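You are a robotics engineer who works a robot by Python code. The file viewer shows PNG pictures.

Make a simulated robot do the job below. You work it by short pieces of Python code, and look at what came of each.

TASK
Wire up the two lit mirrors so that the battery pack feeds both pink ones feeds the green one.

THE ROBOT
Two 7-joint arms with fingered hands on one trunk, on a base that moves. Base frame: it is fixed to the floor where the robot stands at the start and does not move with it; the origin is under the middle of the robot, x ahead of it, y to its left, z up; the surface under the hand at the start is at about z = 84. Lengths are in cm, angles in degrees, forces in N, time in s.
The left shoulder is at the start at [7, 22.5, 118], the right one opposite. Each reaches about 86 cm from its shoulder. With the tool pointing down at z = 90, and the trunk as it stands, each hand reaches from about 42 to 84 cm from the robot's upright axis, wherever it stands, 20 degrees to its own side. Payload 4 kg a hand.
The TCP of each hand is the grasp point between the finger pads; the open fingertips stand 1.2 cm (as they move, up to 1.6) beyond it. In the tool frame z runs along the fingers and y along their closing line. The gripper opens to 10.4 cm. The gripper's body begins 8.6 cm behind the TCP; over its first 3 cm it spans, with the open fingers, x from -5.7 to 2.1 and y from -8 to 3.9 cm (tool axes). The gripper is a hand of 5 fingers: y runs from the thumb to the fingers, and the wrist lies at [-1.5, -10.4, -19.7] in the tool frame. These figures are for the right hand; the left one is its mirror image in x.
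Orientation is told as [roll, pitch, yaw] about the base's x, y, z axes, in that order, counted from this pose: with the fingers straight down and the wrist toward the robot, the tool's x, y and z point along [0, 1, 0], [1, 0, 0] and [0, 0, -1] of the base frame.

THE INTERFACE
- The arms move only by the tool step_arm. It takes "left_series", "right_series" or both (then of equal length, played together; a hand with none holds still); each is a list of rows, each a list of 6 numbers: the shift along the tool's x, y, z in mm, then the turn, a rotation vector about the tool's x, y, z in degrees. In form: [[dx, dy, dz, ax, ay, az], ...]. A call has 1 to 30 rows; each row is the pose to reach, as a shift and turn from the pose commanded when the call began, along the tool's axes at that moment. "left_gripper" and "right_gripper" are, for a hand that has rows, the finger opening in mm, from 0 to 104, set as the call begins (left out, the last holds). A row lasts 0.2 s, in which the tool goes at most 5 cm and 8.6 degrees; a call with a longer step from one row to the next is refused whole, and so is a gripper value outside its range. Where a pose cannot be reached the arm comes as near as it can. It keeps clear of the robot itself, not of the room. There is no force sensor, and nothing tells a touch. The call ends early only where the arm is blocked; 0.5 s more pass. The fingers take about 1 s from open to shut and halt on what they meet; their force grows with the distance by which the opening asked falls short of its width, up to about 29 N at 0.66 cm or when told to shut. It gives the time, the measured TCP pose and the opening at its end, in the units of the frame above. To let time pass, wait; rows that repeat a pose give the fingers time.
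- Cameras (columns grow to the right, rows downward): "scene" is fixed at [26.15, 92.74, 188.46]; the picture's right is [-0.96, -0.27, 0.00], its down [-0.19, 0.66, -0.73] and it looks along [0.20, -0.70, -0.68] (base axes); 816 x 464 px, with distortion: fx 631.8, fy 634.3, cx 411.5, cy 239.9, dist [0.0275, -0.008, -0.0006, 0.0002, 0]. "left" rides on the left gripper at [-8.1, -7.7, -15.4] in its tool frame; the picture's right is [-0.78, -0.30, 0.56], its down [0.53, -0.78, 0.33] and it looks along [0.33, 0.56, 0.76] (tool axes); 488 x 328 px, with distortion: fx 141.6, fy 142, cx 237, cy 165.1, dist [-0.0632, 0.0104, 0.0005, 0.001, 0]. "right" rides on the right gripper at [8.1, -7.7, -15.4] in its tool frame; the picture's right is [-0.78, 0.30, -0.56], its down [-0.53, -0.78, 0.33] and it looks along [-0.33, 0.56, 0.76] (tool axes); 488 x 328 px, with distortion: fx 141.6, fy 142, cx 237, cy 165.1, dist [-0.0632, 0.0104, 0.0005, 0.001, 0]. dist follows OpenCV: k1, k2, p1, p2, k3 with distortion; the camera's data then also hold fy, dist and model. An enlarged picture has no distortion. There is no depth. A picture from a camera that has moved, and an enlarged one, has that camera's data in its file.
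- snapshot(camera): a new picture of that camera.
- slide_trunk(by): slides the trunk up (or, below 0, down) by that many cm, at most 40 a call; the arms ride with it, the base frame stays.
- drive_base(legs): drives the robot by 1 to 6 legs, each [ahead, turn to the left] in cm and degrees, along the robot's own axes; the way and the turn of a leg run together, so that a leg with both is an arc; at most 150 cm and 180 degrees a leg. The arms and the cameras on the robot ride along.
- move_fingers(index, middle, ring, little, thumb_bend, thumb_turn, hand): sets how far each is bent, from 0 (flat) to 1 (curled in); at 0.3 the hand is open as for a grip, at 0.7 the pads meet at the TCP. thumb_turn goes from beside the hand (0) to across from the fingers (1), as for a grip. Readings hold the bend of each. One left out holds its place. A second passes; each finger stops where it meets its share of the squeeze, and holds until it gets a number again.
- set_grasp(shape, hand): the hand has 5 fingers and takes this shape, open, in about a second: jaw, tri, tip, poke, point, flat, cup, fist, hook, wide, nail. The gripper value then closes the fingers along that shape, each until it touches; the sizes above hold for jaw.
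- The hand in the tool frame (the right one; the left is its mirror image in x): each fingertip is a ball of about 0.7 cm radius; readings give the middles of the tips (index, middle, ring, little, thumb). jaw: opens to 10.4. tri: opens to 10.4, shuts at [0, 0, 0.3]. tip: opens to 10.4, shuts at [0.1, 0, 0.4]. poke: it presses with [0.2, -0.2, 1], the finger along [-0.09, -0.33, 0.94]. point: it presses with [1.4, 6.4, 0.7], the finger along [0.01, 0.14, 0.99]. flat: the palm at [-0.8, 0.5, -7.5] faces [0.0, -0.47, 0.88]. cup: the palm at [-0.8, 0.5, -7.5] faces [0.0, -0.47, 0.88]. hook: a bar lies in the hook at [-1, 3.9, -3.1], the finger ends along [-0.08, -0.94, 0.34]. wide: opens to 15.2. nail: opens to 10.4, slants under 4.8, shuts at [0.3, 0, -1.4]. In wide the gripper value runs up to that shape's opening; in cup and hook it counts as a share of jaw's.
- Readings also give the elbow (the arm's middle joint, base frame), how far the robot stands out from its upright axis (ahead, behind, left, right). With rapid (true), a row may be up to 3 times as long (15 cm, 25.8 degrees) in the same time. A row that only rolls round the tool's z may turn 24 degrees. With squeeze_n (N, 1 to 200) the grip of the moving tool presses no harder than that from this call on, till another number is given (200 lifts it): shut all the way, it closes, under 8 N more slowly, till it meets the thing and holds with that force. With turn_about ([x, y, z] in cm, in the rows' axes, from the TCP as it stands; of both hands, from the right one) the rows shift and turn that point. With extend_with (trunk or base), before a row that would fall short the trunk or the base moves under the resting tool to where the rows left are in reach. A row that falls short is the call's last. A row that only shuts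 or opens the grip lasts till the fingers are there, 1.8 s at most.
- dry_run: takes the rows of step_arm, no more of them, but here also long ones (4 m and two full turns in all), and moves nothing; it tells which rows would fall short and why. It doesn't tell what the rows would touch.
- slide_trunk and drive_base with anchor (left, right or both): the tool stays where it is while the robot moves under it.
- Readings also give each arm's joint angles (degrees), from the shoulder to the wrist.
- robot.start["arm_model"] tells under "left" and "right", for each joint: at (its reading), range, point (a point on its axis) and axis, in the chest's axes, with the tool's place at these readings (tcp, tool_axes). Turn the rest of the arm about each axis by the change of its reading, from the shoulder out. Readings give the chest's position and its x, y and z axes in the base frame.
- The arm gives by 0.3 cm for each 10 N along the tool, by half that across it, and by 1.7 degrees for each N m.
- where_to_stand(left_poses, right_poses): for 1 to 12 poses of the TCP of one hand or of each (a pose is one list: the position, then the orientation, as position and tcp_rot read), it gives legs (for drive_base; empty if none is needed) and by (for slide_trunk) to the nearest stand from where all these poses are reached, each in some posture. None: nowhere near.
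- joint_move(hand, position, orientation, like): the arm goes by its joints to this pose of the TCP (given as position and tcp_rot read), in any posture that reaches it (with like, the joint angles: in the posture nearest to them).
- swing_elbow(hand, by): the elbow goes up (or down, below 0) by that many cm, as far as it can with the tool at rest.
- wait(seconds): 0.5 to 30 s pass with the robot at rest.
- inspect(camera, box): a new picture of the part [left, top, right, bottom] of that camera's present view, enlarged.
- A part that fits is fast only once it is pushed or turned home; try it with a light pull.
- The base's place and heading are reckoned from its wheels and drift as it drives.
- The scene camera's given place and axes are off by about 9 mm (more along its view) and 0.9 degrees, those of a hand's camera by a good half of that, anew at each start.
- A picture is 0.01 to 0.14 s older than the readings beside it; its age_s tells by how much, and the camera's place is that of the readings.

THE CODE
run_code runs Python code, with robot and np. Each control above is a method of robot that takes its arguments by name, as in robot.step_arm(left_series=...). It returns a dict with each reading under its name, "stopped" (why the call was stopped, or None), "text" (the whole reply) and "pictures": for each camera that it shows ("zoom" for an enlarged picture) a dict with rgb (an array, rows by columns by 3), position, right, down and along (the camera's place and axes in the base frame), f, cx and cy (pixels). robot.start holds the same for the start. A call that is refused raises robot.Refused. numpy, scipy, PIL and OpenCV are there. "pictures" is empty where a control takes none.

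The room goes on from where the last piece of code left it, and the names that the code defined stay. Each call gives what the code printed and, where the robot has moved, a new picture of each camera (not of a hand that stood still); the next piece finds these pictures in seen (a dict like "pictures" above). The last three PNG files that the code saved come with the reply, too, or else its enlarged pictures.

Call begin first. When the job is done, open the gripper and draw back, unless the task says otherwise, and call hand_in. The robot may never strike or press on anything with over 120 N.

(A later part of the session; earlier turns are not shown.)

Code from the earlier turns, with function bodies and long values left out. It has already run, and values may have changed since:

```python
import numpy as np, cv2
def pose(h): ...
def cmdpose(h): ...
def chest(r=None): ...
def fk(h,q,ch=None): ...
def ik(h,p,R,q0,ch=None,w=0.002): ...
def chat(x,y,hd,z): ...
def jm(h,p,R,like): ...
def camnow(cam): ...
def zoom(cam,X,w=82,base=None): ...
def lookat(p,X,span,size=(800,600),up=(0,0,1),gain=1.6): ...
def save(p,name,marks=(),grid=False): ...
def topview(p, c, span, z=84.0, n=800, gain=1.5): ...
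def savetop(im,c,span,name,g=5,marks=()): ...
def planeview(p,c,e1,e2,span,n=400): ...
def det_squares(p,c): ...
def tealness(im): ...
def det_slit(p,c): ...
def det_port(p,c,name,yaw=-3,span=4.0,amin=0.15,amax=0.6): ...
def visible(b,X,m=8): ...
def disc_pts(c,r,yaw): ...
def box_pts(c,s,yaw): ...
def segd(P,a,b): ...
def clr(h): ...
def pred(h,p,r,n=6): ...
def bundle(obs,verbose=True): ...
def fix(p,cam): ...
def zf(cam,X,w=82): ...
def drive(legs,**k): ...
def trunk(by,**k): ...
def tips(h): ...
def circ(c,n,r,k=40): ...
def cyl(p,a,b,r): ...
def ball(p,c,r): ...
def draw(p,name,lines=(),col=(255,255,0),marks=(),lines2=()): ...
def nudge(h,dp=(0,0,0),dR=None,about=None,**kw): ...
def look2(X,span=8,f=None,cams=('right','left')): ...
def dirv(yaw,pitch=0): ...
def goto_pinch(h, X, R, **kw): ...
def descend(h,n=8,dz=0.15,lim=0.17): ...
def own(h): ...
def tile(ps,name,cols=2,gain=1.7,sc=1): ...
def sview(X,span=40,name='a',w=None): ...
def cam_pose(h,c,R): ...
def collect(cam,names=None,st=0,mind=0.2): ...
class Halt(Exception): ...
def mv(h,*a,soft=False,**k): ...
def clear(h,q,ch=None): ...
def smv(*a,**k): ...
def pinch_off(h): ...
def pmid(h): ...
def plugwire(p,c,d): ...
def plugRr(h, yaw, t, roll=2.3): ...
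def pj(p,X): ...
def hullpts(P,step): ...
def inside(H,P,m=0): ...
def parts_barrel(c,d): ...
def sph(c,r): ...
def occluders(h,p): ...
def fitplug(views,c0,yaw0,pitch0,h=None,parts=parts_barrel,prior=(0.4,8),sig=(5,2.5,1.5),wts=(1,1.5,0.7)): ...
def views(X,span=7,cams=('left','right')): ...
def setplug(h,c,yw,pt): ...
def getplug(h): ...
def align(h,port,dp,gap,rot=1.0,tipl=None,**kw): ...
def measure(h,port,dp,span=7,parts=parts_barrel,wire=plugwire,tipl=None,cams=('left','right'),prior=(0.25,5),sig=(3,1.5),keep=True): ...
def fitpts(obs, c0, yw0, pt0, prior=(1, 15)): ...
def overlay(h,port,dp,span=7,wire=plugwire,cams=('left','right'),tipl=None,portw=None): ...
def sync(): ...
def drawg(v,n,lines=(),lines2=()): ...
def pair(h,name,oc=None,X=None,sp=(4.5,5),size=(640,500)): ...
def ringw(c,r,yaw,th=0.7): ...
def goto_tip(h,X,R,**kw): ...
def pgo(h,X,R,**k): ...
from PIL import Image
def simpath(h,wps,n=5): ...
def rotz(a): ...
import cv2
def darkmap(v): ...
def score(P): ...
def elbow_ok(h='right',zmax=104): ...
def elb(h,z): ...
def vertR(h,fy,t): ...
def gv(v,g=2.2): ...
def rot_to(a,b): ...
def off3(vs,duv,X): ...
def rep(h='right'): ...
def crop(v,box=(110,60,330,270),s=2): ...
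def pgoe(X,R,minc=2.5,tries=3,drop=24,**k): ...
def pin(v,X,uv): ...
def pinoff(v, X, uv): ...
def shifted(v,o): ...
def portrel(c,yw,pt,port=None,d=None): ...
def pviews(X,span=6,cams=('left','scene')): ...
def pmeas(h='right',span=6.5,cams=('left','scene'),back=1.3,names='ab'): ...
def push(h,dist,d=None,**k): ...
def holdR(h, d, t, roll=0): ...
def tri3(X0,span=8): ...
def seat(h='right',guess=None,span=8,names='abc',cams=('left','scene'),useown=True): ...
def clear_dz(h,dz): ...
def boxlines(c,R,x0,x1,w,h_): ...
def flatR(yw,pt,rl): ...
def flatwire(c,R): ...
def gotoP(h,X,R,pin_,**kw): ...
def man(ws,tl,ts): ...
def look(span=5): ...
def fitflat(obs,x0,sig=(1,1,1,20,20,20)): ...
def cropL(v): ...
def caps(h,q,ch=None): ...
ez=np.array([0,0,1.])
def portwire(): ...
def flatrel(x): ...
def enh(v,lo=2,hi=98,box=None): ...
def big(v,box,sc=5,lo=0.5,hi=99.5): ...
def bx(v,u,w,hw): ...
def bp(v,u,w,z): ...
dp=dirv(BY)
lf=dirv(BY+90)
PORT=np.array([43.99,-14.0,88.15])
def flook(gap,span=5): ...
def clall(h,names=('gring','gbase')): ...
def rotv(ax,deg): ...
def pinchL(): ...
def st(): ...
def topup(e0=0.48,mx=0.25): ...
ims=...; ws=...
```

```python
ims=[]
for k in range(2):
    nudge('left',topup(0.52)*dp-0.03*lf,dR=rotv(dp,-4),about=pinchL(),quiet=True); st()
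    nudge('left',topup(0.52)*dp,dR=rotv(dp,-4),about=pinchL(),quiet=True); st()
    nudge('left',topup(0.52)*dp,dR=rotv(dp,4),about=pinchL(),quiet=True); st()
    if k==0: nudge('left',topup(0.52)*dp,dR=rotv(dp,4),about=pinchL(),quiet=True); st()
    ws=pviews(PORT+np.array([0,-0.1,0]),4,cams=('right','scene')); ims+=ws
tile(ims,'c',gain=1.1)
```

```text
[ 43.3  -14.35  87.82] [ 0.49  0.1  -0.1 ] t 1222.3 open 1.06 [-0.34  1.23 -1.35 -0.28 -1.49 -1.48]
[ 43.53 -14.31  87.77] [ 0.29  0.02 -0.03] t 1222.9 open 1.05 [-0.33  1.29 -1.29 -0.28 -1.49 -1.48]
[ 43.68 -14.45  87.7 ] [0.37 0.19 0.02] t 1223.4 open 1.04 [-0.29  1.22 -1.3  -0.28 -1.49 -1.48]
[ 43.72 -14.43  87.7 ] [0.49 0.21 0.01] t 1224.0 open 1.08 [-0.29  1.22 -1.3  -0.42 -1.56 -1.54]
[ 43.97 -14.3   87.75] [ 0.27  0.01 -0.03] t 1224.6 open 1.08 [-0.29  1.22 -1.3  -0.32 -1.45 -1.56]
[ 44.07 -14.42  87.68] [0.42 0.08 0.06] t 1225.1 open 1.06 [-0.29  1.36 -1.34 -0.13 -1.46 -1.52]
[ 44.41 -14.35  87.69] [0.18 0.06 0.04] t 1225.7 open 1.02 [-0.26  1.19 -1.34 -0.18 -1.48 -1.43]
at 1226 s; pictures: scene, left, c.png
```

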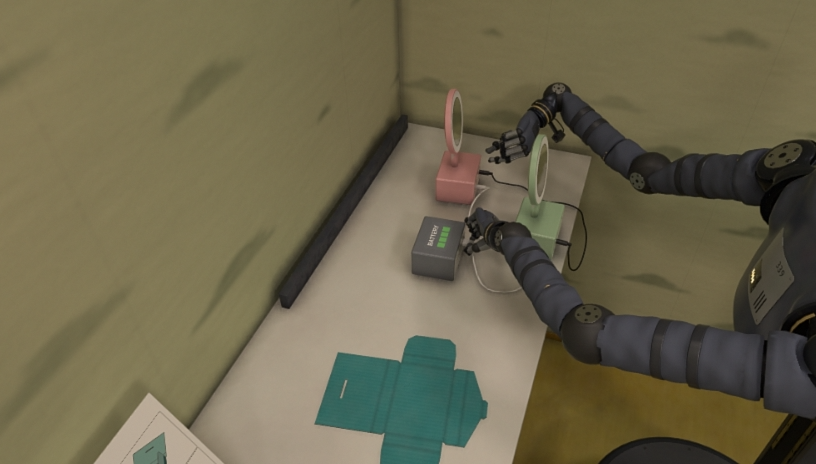

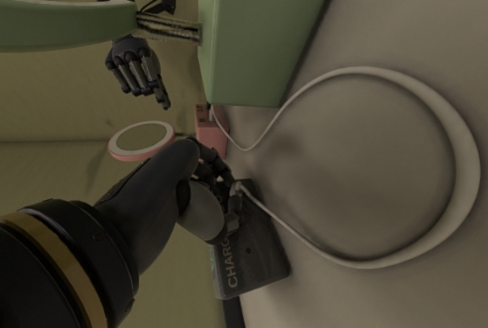

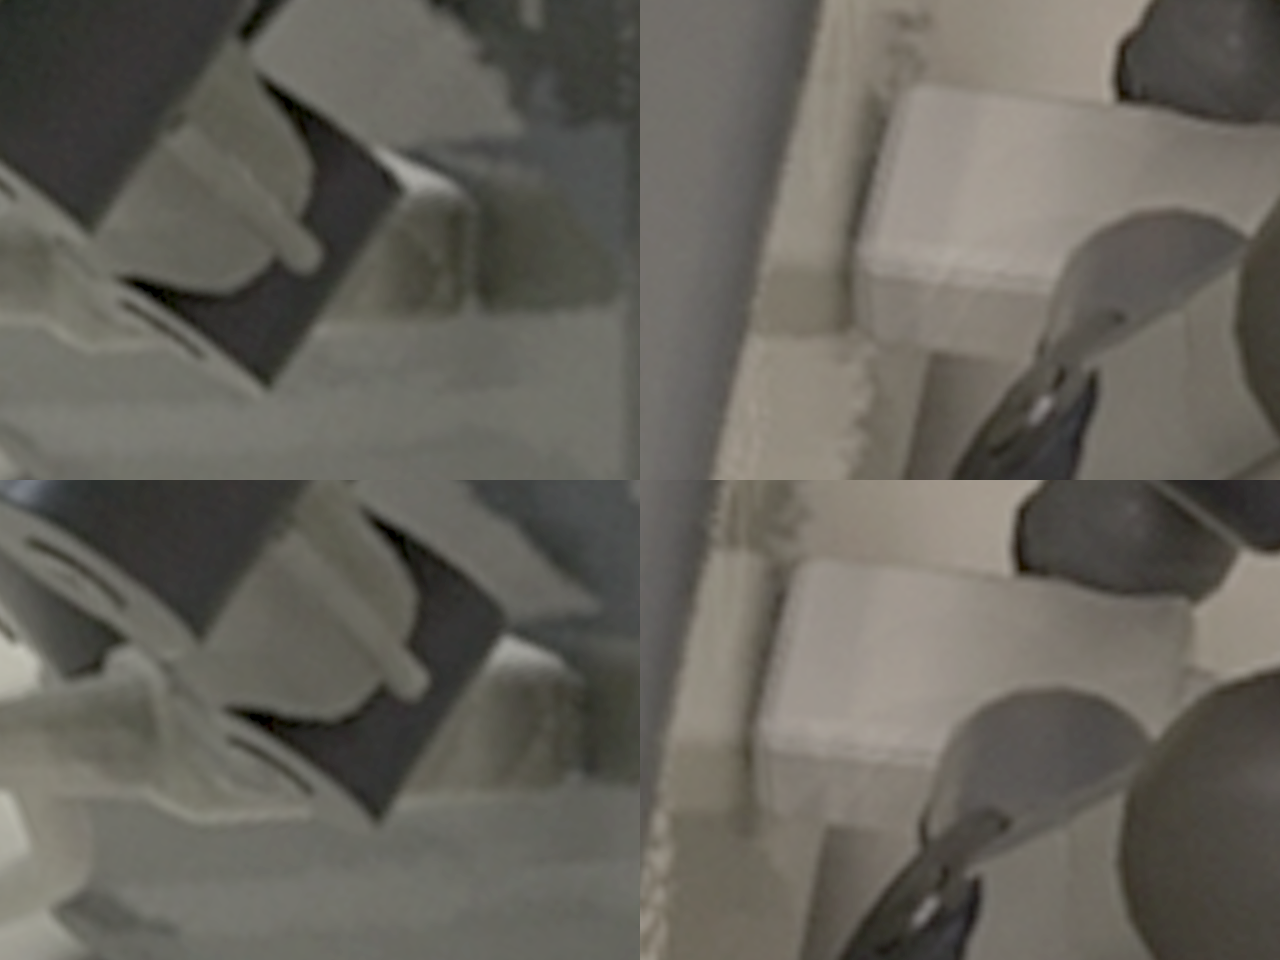

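```python
BY=2.0; dp=dirv(BY); lf=dirv(BY+90)
PORT=np.array([45.3,-14.15,88.15])
ims=[]
push('left',-0.2)
ims+=pviews(PORT-0.5*dp,5,cams=('right','scene'))
push('left',-0.3)
ims+=pviews(PORT-0.5*dp,5,cams=('right','scene'))
push('left',0.25)
tile(ims,'b',gain=1.1)
a=robot.inspect(camera='scene',box=[410,80,600,210])['pictures']['zoom']
Image.fromarray(a['rgb']).save('c.png')
```

```text
cmd-meas along 0.02 [0.02 0.03 0.05]
t 1226.3 open 1.02 [-0.26  1.19 -1.34 -0.18 -1.48 -1.43]
cmd-meas along -0.11 [-0.11  0.02  0.08]
t 1227.1 open 1.0 [-0.26  1.19 -1.34 -0.11 -1.46 -1.31]
cmd-meas along 0.13 [0.13 0.04 0.09]
t 1227.8 open 1.01 [-0.26  1.19 -1.34 -0.11 -1.46 -1.31]
at 1228 s; pictures: scene, b.png, c.png
```

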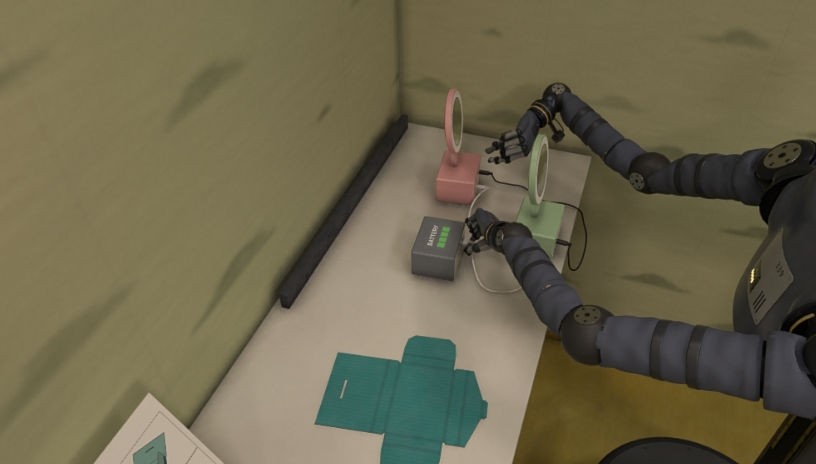

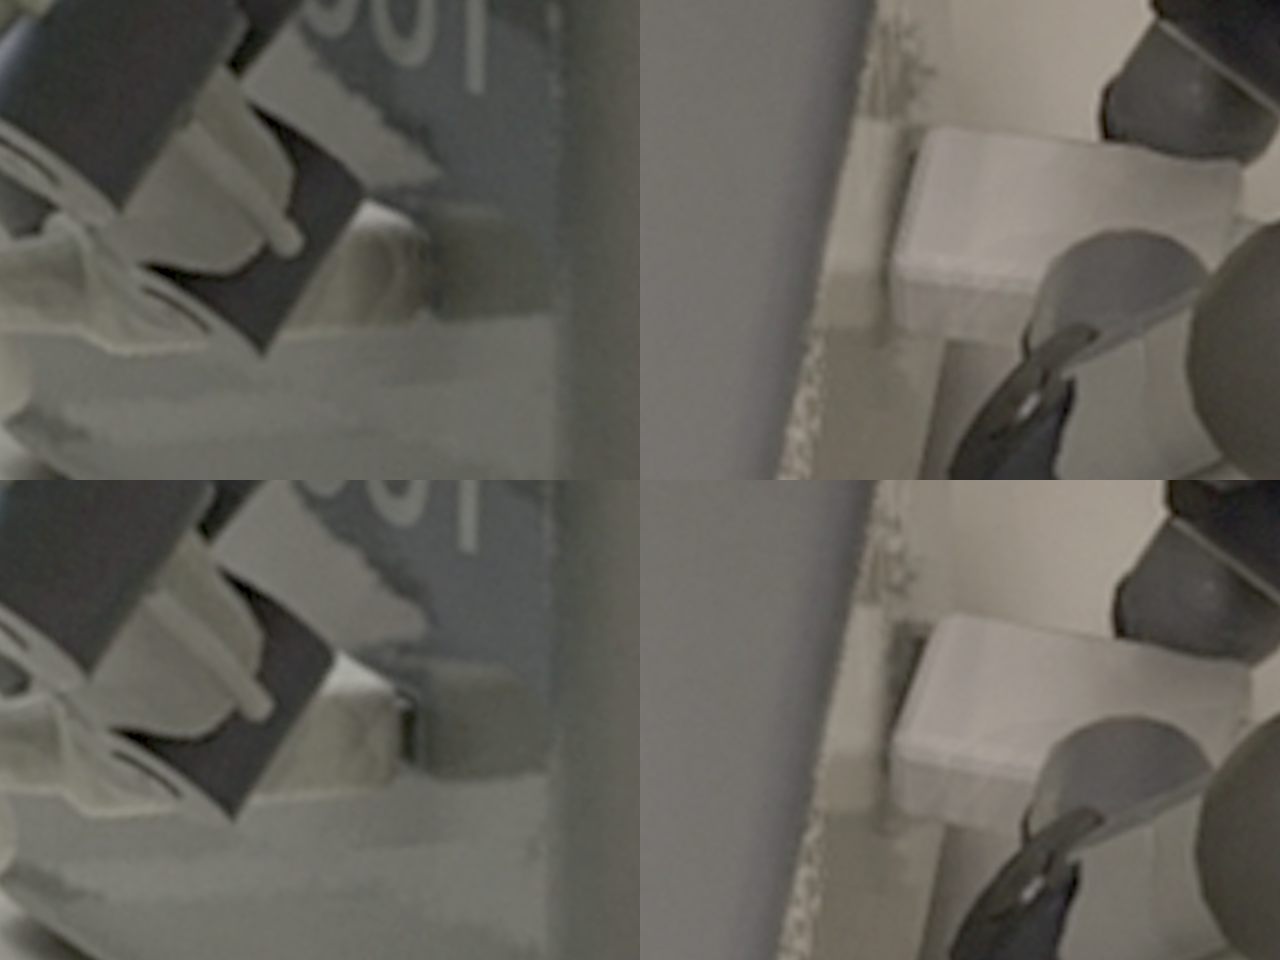

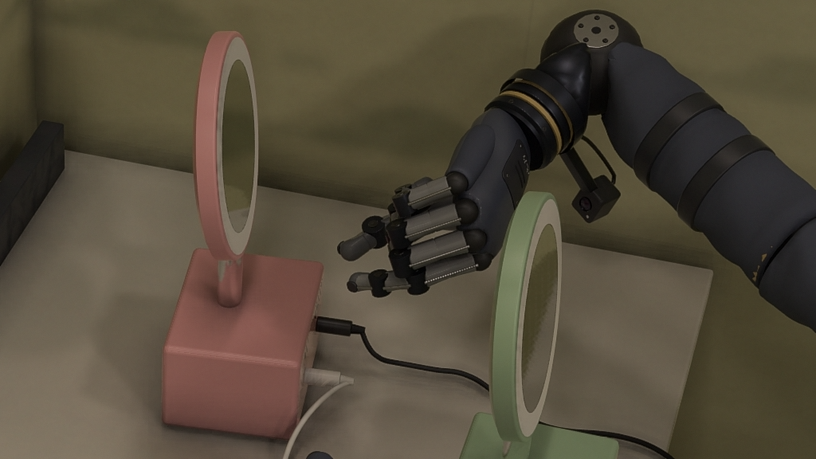

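```python
ims=[]
ims+=pviews(PORT-0.5*dp,5,cams=('right','scene'))
nudge('left',topup(0.4,0.3)*dp-0.05*lf,dR=rotv(ez,2),about=pinchL(),quiet=True); st()
nudge('left',topup(0.42)*dp,dR=rotv(dp,-3),about=pinchL(),quiet=True); st()
nudge('left',topup(0.42)*dp,dR=rotv(dp,3),about=pinchL(),quiet=True); st()
ims+=pviews(PORT-0.5*dp,5,cams=('right','scene'))
tile(ims,'b',gain=1.1)
s0=robot.start['pictures']['scene']['rgb']; s1=robot.snapshot(camera='scene')['pictures']['scene']['rgb']
bxx=(slice(80,290),slice(400,600))
tile([cv2.resize(s[bxx],None,fx=3,fy=3,interpolation=cv2.INTER_CUBIC) for s in (s0,s1)],'c')
```

```text
[ 44.14 -14.43  87.6 ] [0.48 0.12 0.13] t 1228.2 open 1.03 [-0.26  1.19 -1.34 -0.11 -1.46 -1.31]
[ 44.16 -14.45  87.65] [0.46 0.11 0.09] t 1228.8 open 1.03 [-0.26  1.19 -1.34 -0.11 -1.46 -1.31]
[ 44.18 -14.46  87.62] [0.44 0.15 0.11] t 1229.4 open 1.04 [-0.26  1.19 -1.34 -0.11 -1.46 -1.31]
at 1229 s; pictures: scene, b.png, c.png
```

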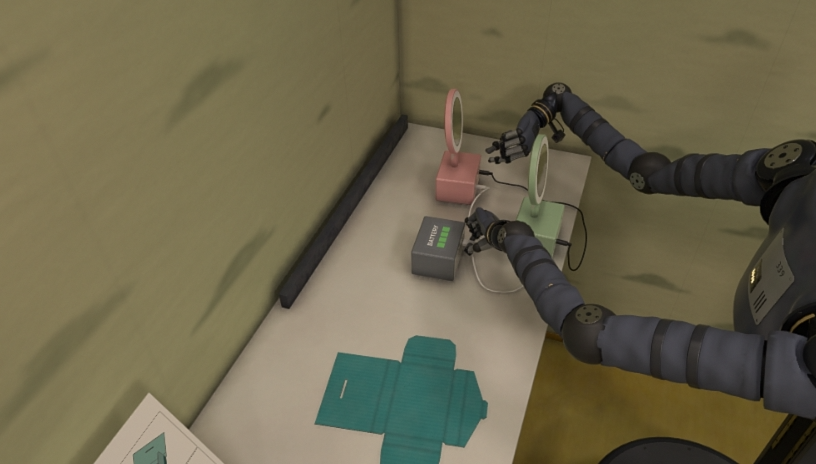

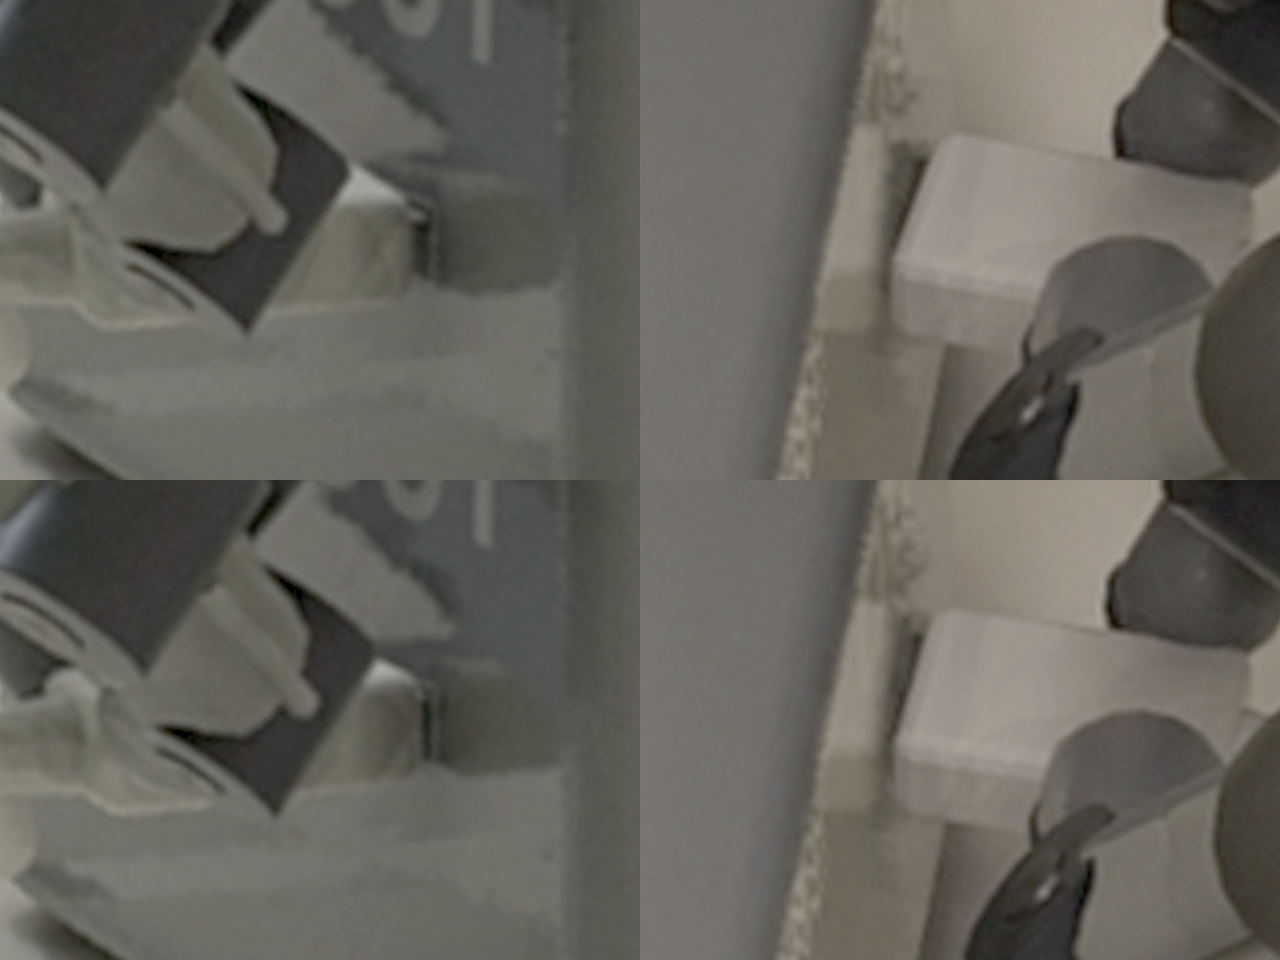

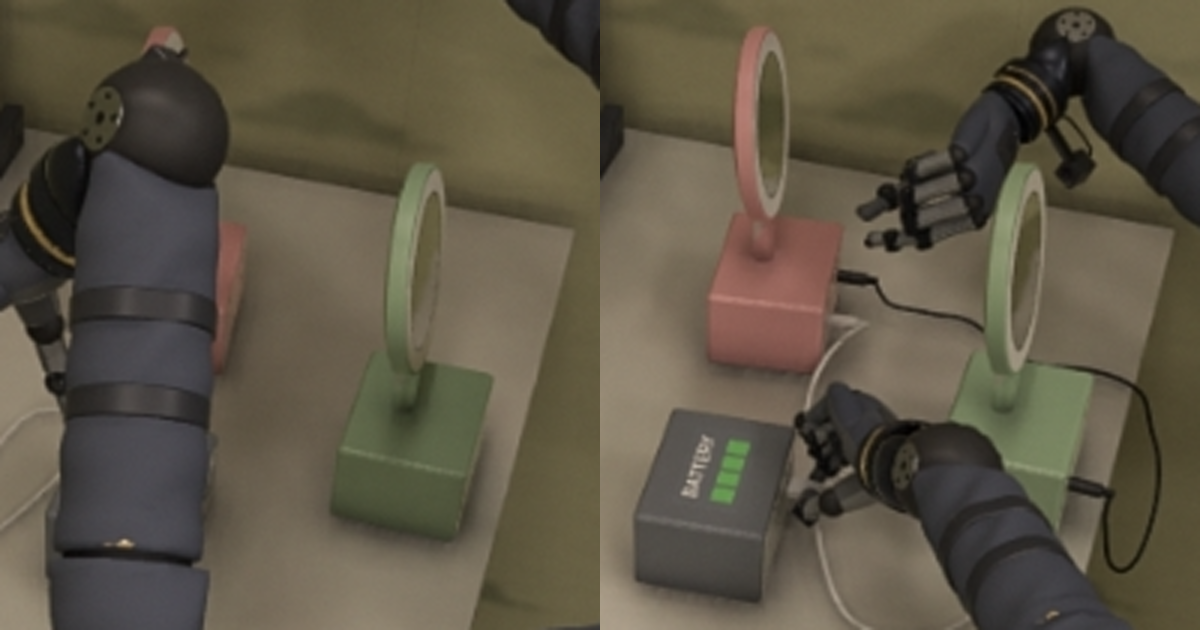

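```python
ims=[]
for k in range(2):
    nudge('left',topup(0.45)*dp-0.08*lf,dR=rotv(dp,4),about=pinchL(),quiet=True); st()
    nudge('left',topup(0.45)*dp-0.05*lf,dR=rotv(dp,-4),about=pinchL(),quiet=True); st()
    nudge('left',topup(0.45)*dp,dR=rotv(dp,-4),about=pinchL(),quiet=True); st()
    nudge('left',topup(0.45)*dp+0.03*lf,dR=rotv(dp,4),about=pinchL(),quiet=True); st()
    ims+=pviews(PORT-0.5*dp,5,cams=('right','scene'))
tile(ims,'b',gain=1.1)
```

```text
[ 44.33 -14.45  87.7 ] [0.3  0.11 0.01] t 1230.0 open 1.08 [-0.26  1.19 -1.34 -0.24 -1.51 -1.36]
[ 44.42 -14.45  87.67] [0.36 0.02 0.06] t 1230.7 open 1.06 [-0.26  1.19 -1.34 -0.24 -1.51 -1.36]
[ 44.52 -14.55  87.81] [ 0.35  0.08 -0.06] t 1231.5 open 1.06 [-0.26  1.19 -1.34 -0.3  -1.5  -1.5 ]
[ 44.55 -14.53  87.81] [ 0.41  0.14 -0.08] t 1232.1 open 1.08 [-0.26  1.19 -1.34 -0.3  -1.5  -1.5 ]
[ 44.56 -14.48  87.86] [ 0.44  0.06 -0.15] t 1232.7 open 1.12 [-0.38  1.18 -1.42 -0.42 -1.52 -1.46]
[ 44.55 -14.48  87.87] [ 0.46 -0.03 -0.14] t 1233.2 open 1.13 [-0.29  1.22 -1.26 -0.23 -1.5  -1.55]
[ 44.69 -14.57  87.74] [0.32 0.01 0.01] t 1233.9 open 1.12 [-0.29  1.22 -1.26 -0.23 -1.5  -1.55]
[ 44.72 -14.57  87.73] [ 0.42  0.09 -0.01] t 1234.4 open 1.11 [-0.29  1.22 -1.26 -0.23 -1.5  -1.55]
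at 1234 s; pictures: scene, left, b.png
```

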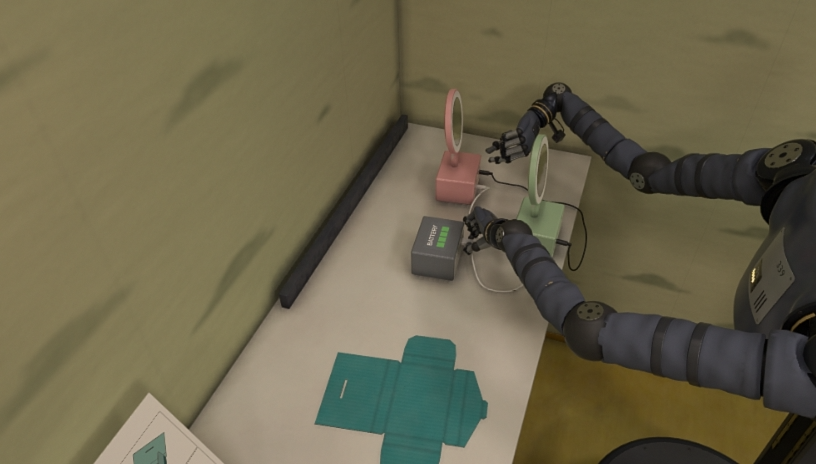

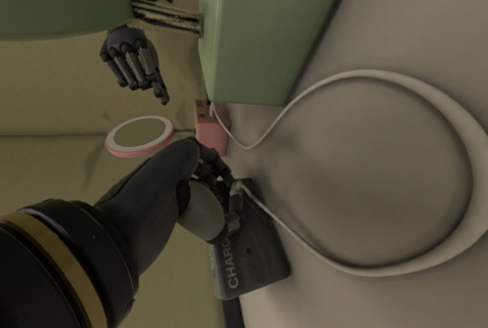

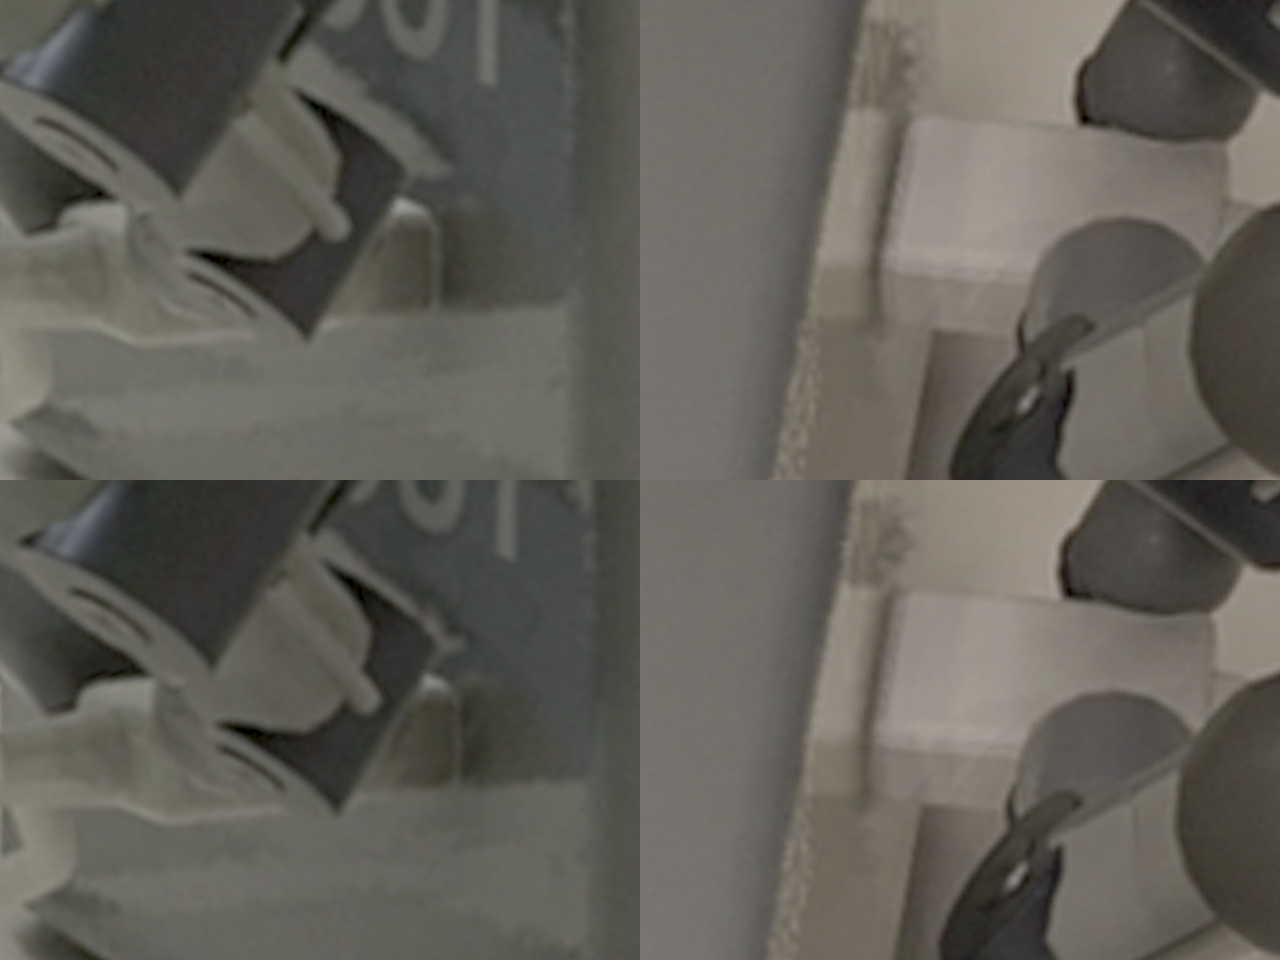

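```python
ims=[]
push('left',-0.35)
mv('left',*cmdpose('left'),grip=23,squeeze_n=200,hold=3,quiet=True); rep('left')
ims+=pviews(PORT-0.5*dp,7,cams=('right','scene'))
nudge('left',-0.7*dp,step=0.35,quiet=True); st()
mv('left',*cmdpose('left'),grip=30,hold=2,quiet=True); rep('left')
ims+=pviews(PORT-0.5*dp,7,cams=('right','scene'))
print(clall('left'))
tile(ims,'b',gain=1.1)
```

```text
cmd-meas along 0.09 [0.09 0.08 0.02]
t 1235.3 open 1.11 [-0.29  1.22 -1.26 -0.23 -1.5  -1.55]
t 1237.0 open 2.38 [-0.33  1.88 -1.42 -0.15 -2.03 -1.47]
[ 44.17 -14.45  87.7 ] [-0.08 -0.07  0.02] t 1237.8 open 2.38 [-0.33  1.88 -1.42 -0.15 -2.03 -1.47]
t 1238.7 open 2.99 [-0.24  2.19 -1.4  -0.15 -2.28 -1.54]
[(2.9, 'knuck', 'gbase'), (3.3, 'prox', 'gbase'), (4.6, 'wrist', 'gbase'), (5.2, 'wrist', 'gring'), (6.8, 'pip', 'gbase')]
at 1239 s; pictures: scene, left, b.png
```

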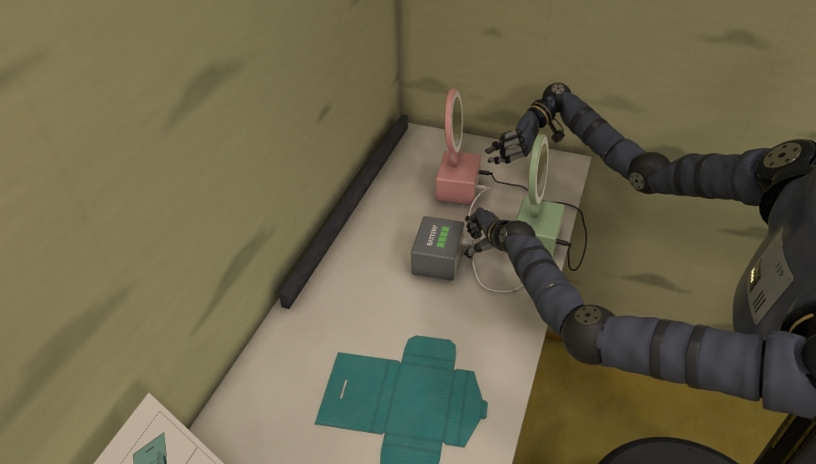

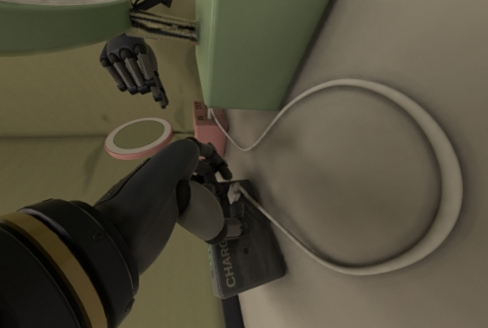

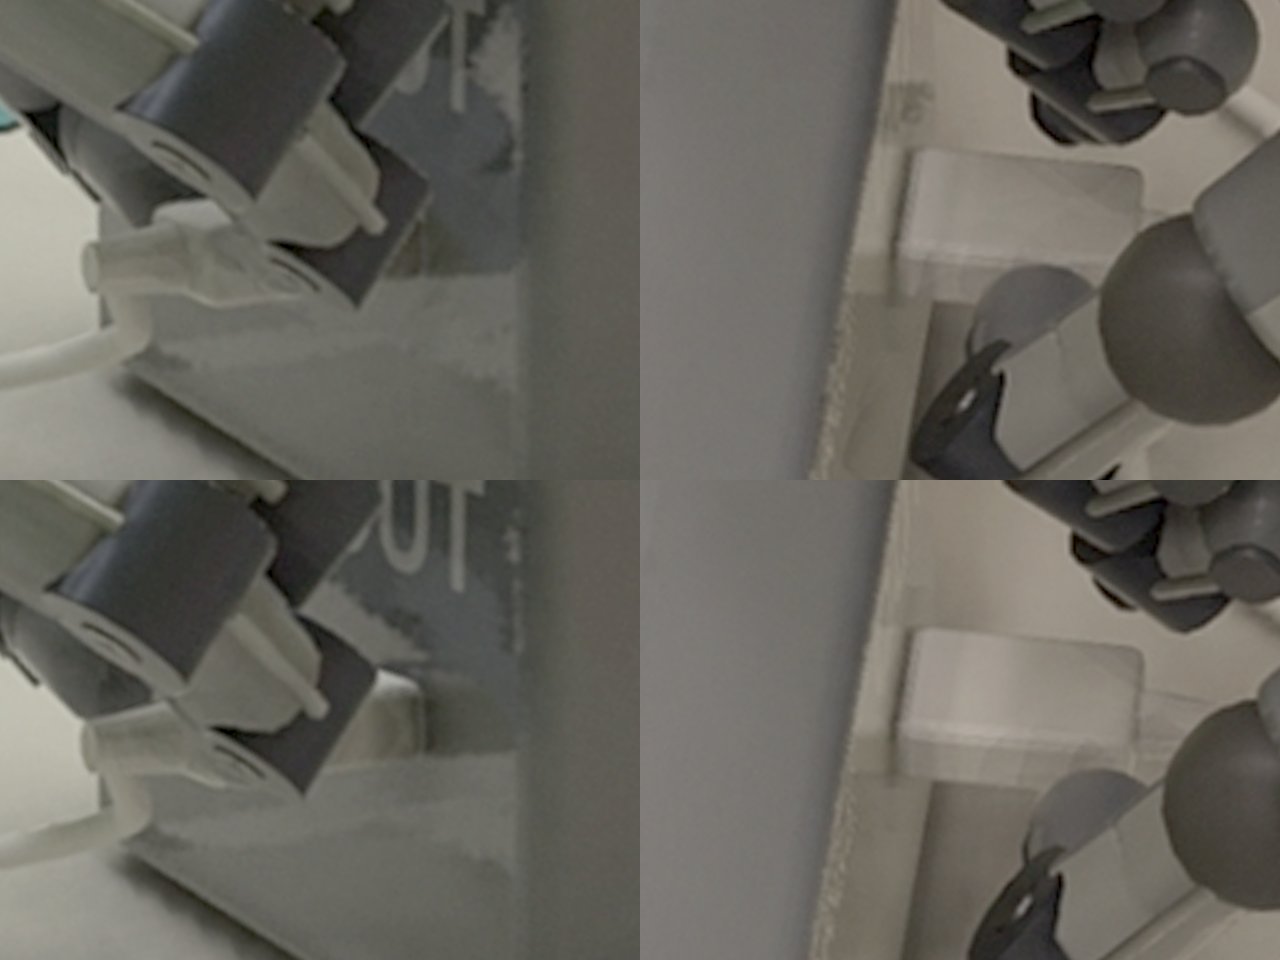

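```python
nudge('left',np.array([-0.2,0,3.0]),step=1.0,quiet=True); print(clall('left')[:3]); print(np.round(tips('left'),1))
nudge('left',np.array([0,5,3.0]),step=2.0,quiet=True); print(clall('left')[:3], clr('left'))
ims=pviews(PORT-0.5*dp,7,cams=('right','scene'))
tile(ims,'b',gain=1.1)
```

```text
[(4.2, 'wrist', 'gring'), (4.5, 'knuck', 'gbase'), (4.9, 'prox', 'gbase')]
[[ 42.7 -16.6  91.6]
 [ 41.3 -13.9  94.6]
 [ 41.9 -13.5  96.4]
 [ 42.4 -13.1  97.7]
 [ 42.8 -12.1  91.6]]
[(6.8, 'knuck', 'gring'), (7.3, 'prox', 'gring'), (7.4, 'wrist', 'gring')] [(1.9, 'tips', 'bat'), (3.1, 'thumb', 'bat'), (3.5, 'pip', 'bat')]
at 1241 s; pictures: scene, left, b.png
```

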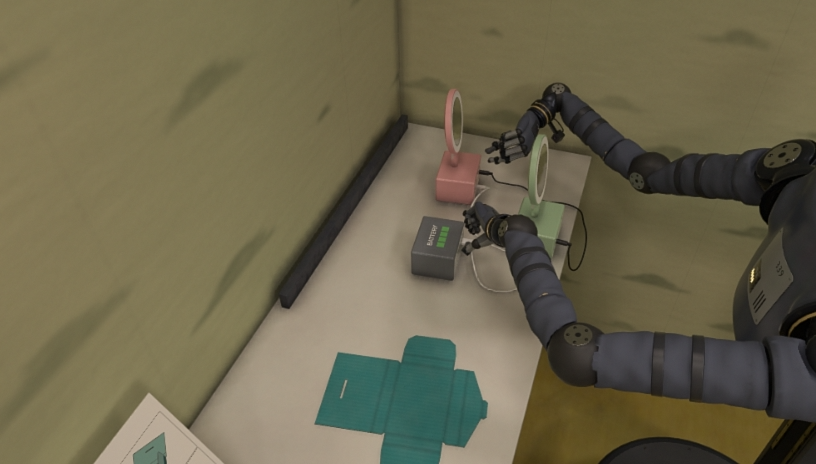

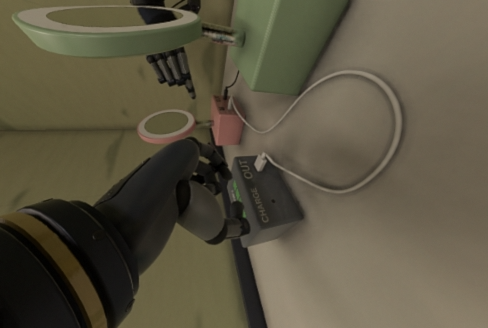

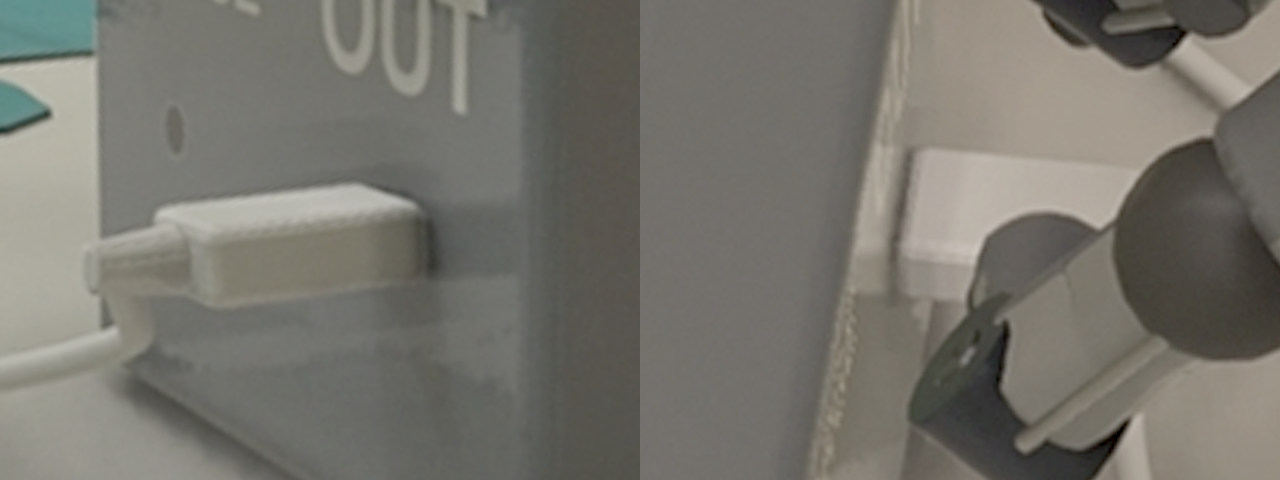

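```python
ims=[]
ims+=pviews(np.array([46.5,-38.5,88.5]),16,cams=('left',))
ims+=pviews(np.array([46.5,-38.5,88.5]),14,cams=('scene',))
z=robot.inspect(camera='left',box=[120,90,220,165])['pictures']['zoom']; ims.append(cv2.resize(z['rgb'],(640,480)))
z=robot.inspect(camera='left',box=[0,0,240,160])['pictures']['zoom']; ims.append(cv2.resize(z['rgb'],(640,480)))
tile(ims,'b',gain=1.0)
```

```text
at 1241 s; pictures: b.png
```

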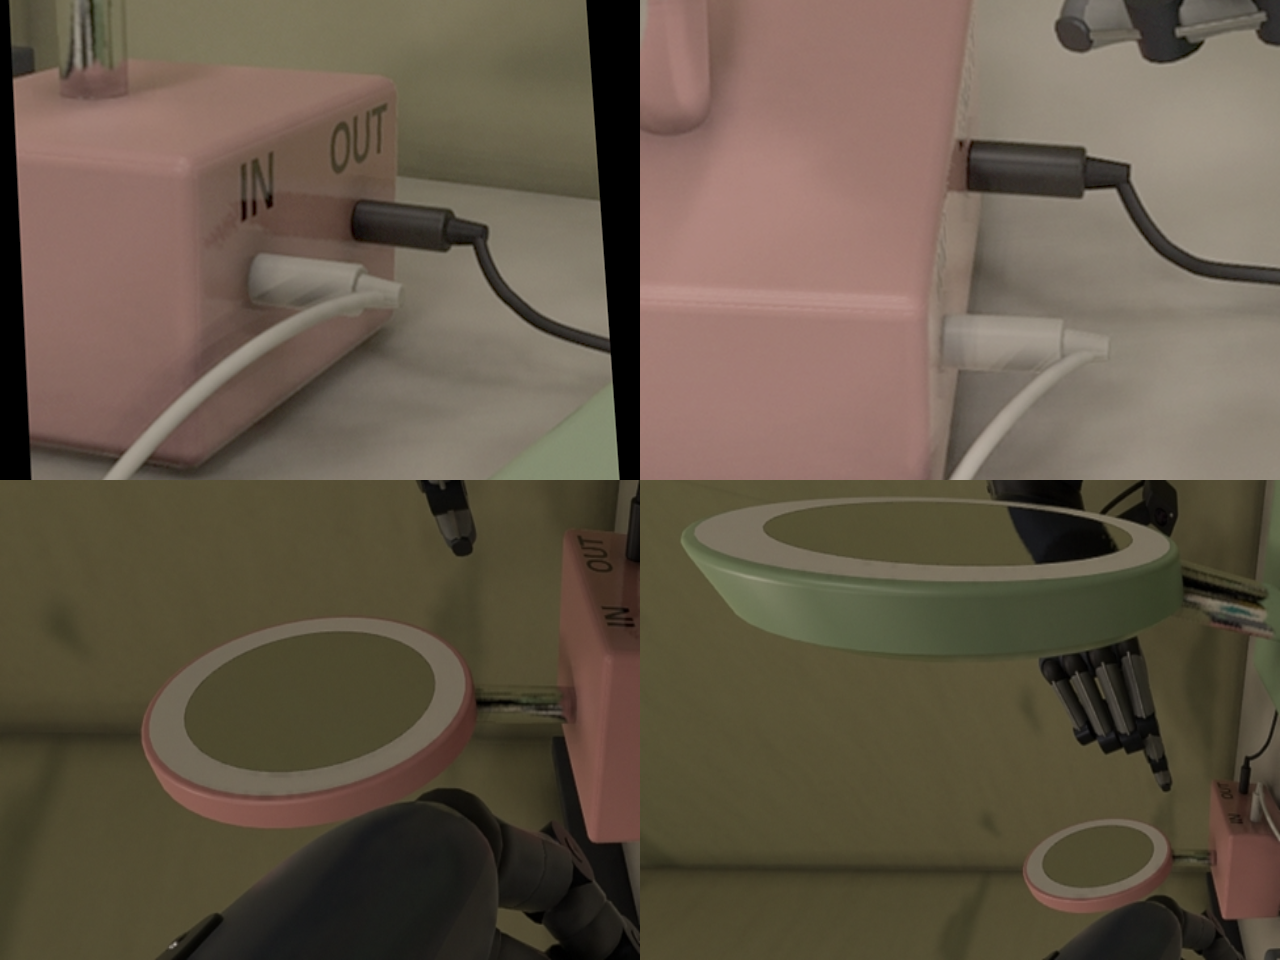

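```python
p,R=cmdpose('left')
smv('left',p+np.array([-6,18,8]),R,minc=2.5)
print(pose('left')[0],clr('left'))
robot.wait(seconds=5)
ims=[]
for X in ([44.3,-14.2,88.15],[45.5,-35.4,88.0],[45.8,-41.8,88.1],[22.8,-20.3,88.1]):
    ims+=pviews(np.array(X),6,cams=('scene',))
tile(ims,'b',gain=1.1)
a=robot.inspect(camera='scene',box=[390,80,620,300])['pictures']['zoom']
Image.fromarray(np.clip(255*(a['rgb']/255.)**(1/1.3),0,255).astype(np.uint8)).save('c.png')
```

```text
left [37.81, 8.51, 101.45] [42.8, -3.3, -91.1] open 2.99 J [83.8, 36.7, -87.0, 107.3, 58.2, -39.0, -21.5] el [13.68, 48.91, 116.24] t 1243.9 stop None
   clear [(15.7, 'tips', 'bat'), (16.2, 'pip', 'bat'), (17.0, 'prox', 'bat')]
[ 37.81   8.51 101.45] [(15.7, 'tips', 'bat'), (16.2, 'pip', 'bat'), (17.0, 'prox', 'bat')]
at 1249 s; pictures: scene, left, b.png, c.png
```

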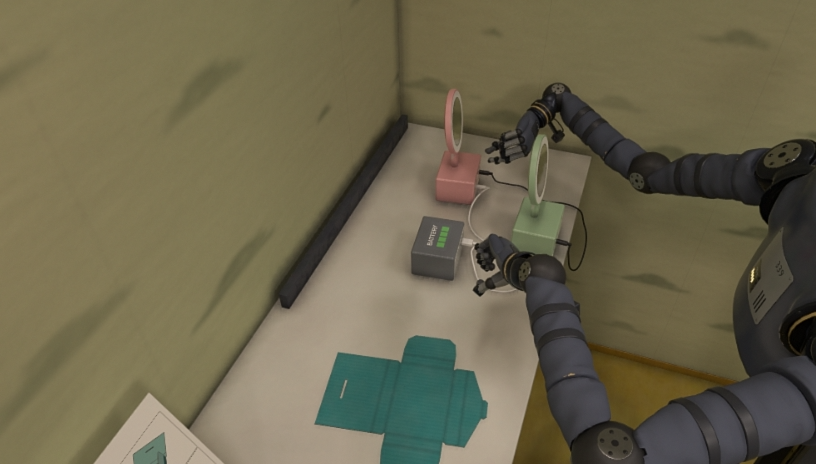

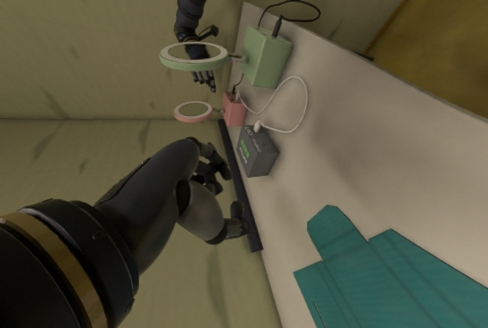

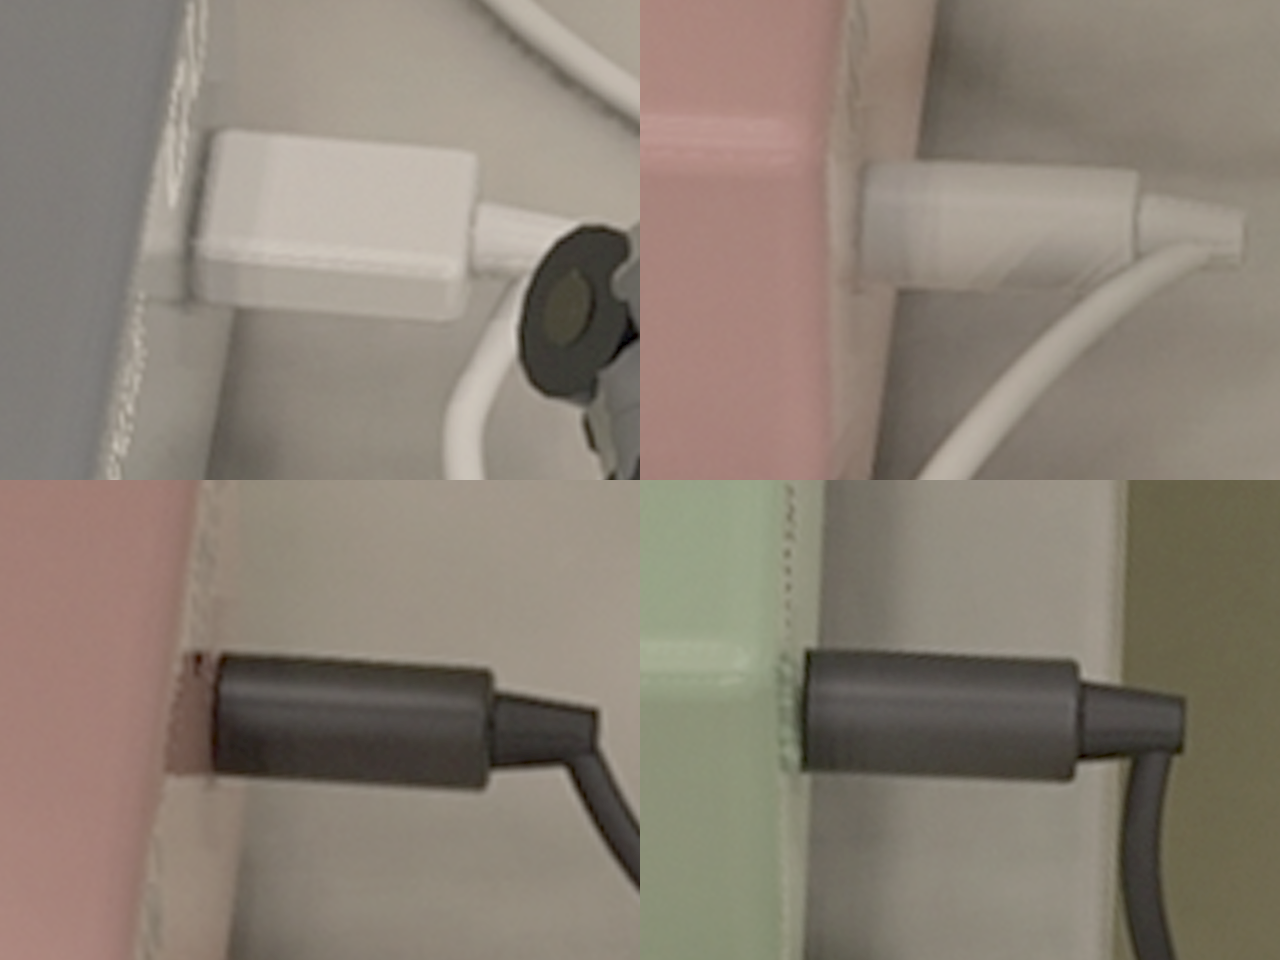

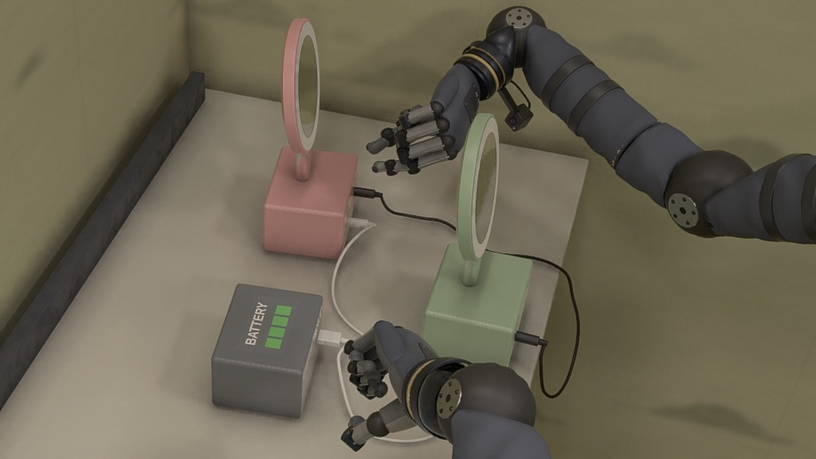

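```python
p,R=cmdpose('left')
smv('left',p+np.array([-14,0,0]),R,minc=2.5)
ims=[]
ims+=pviews(np.array([24,-23.5,88.5]),20,cams=('left',))
ims+=pviews(np.array([30,-24,103]),26,cams=('left',))
ims+=pviews(np.array([48,-38,97]),40,cams=('left',))
ims+=pviews(np.array([46,-11,88]),24,cams=('left',))
tile(ims,'b',gain=1.0)
```

```text
left [23.84, 8.72, 101.82] [42.9, -3.3, -91.1] open 2.99 J [78.4, 42.0, -83.6, 135.7, 39.7, -55.7, 0.3] el [11.26, 51.27, 113.98] t 1250.6 stop None
   clear [(19.4, 'prox', 'table'), (21.3, 'pip', 'gring'), (21.8, 'prox', 'gring')]
at 1251 s; pictures: scene, left, b.png
```

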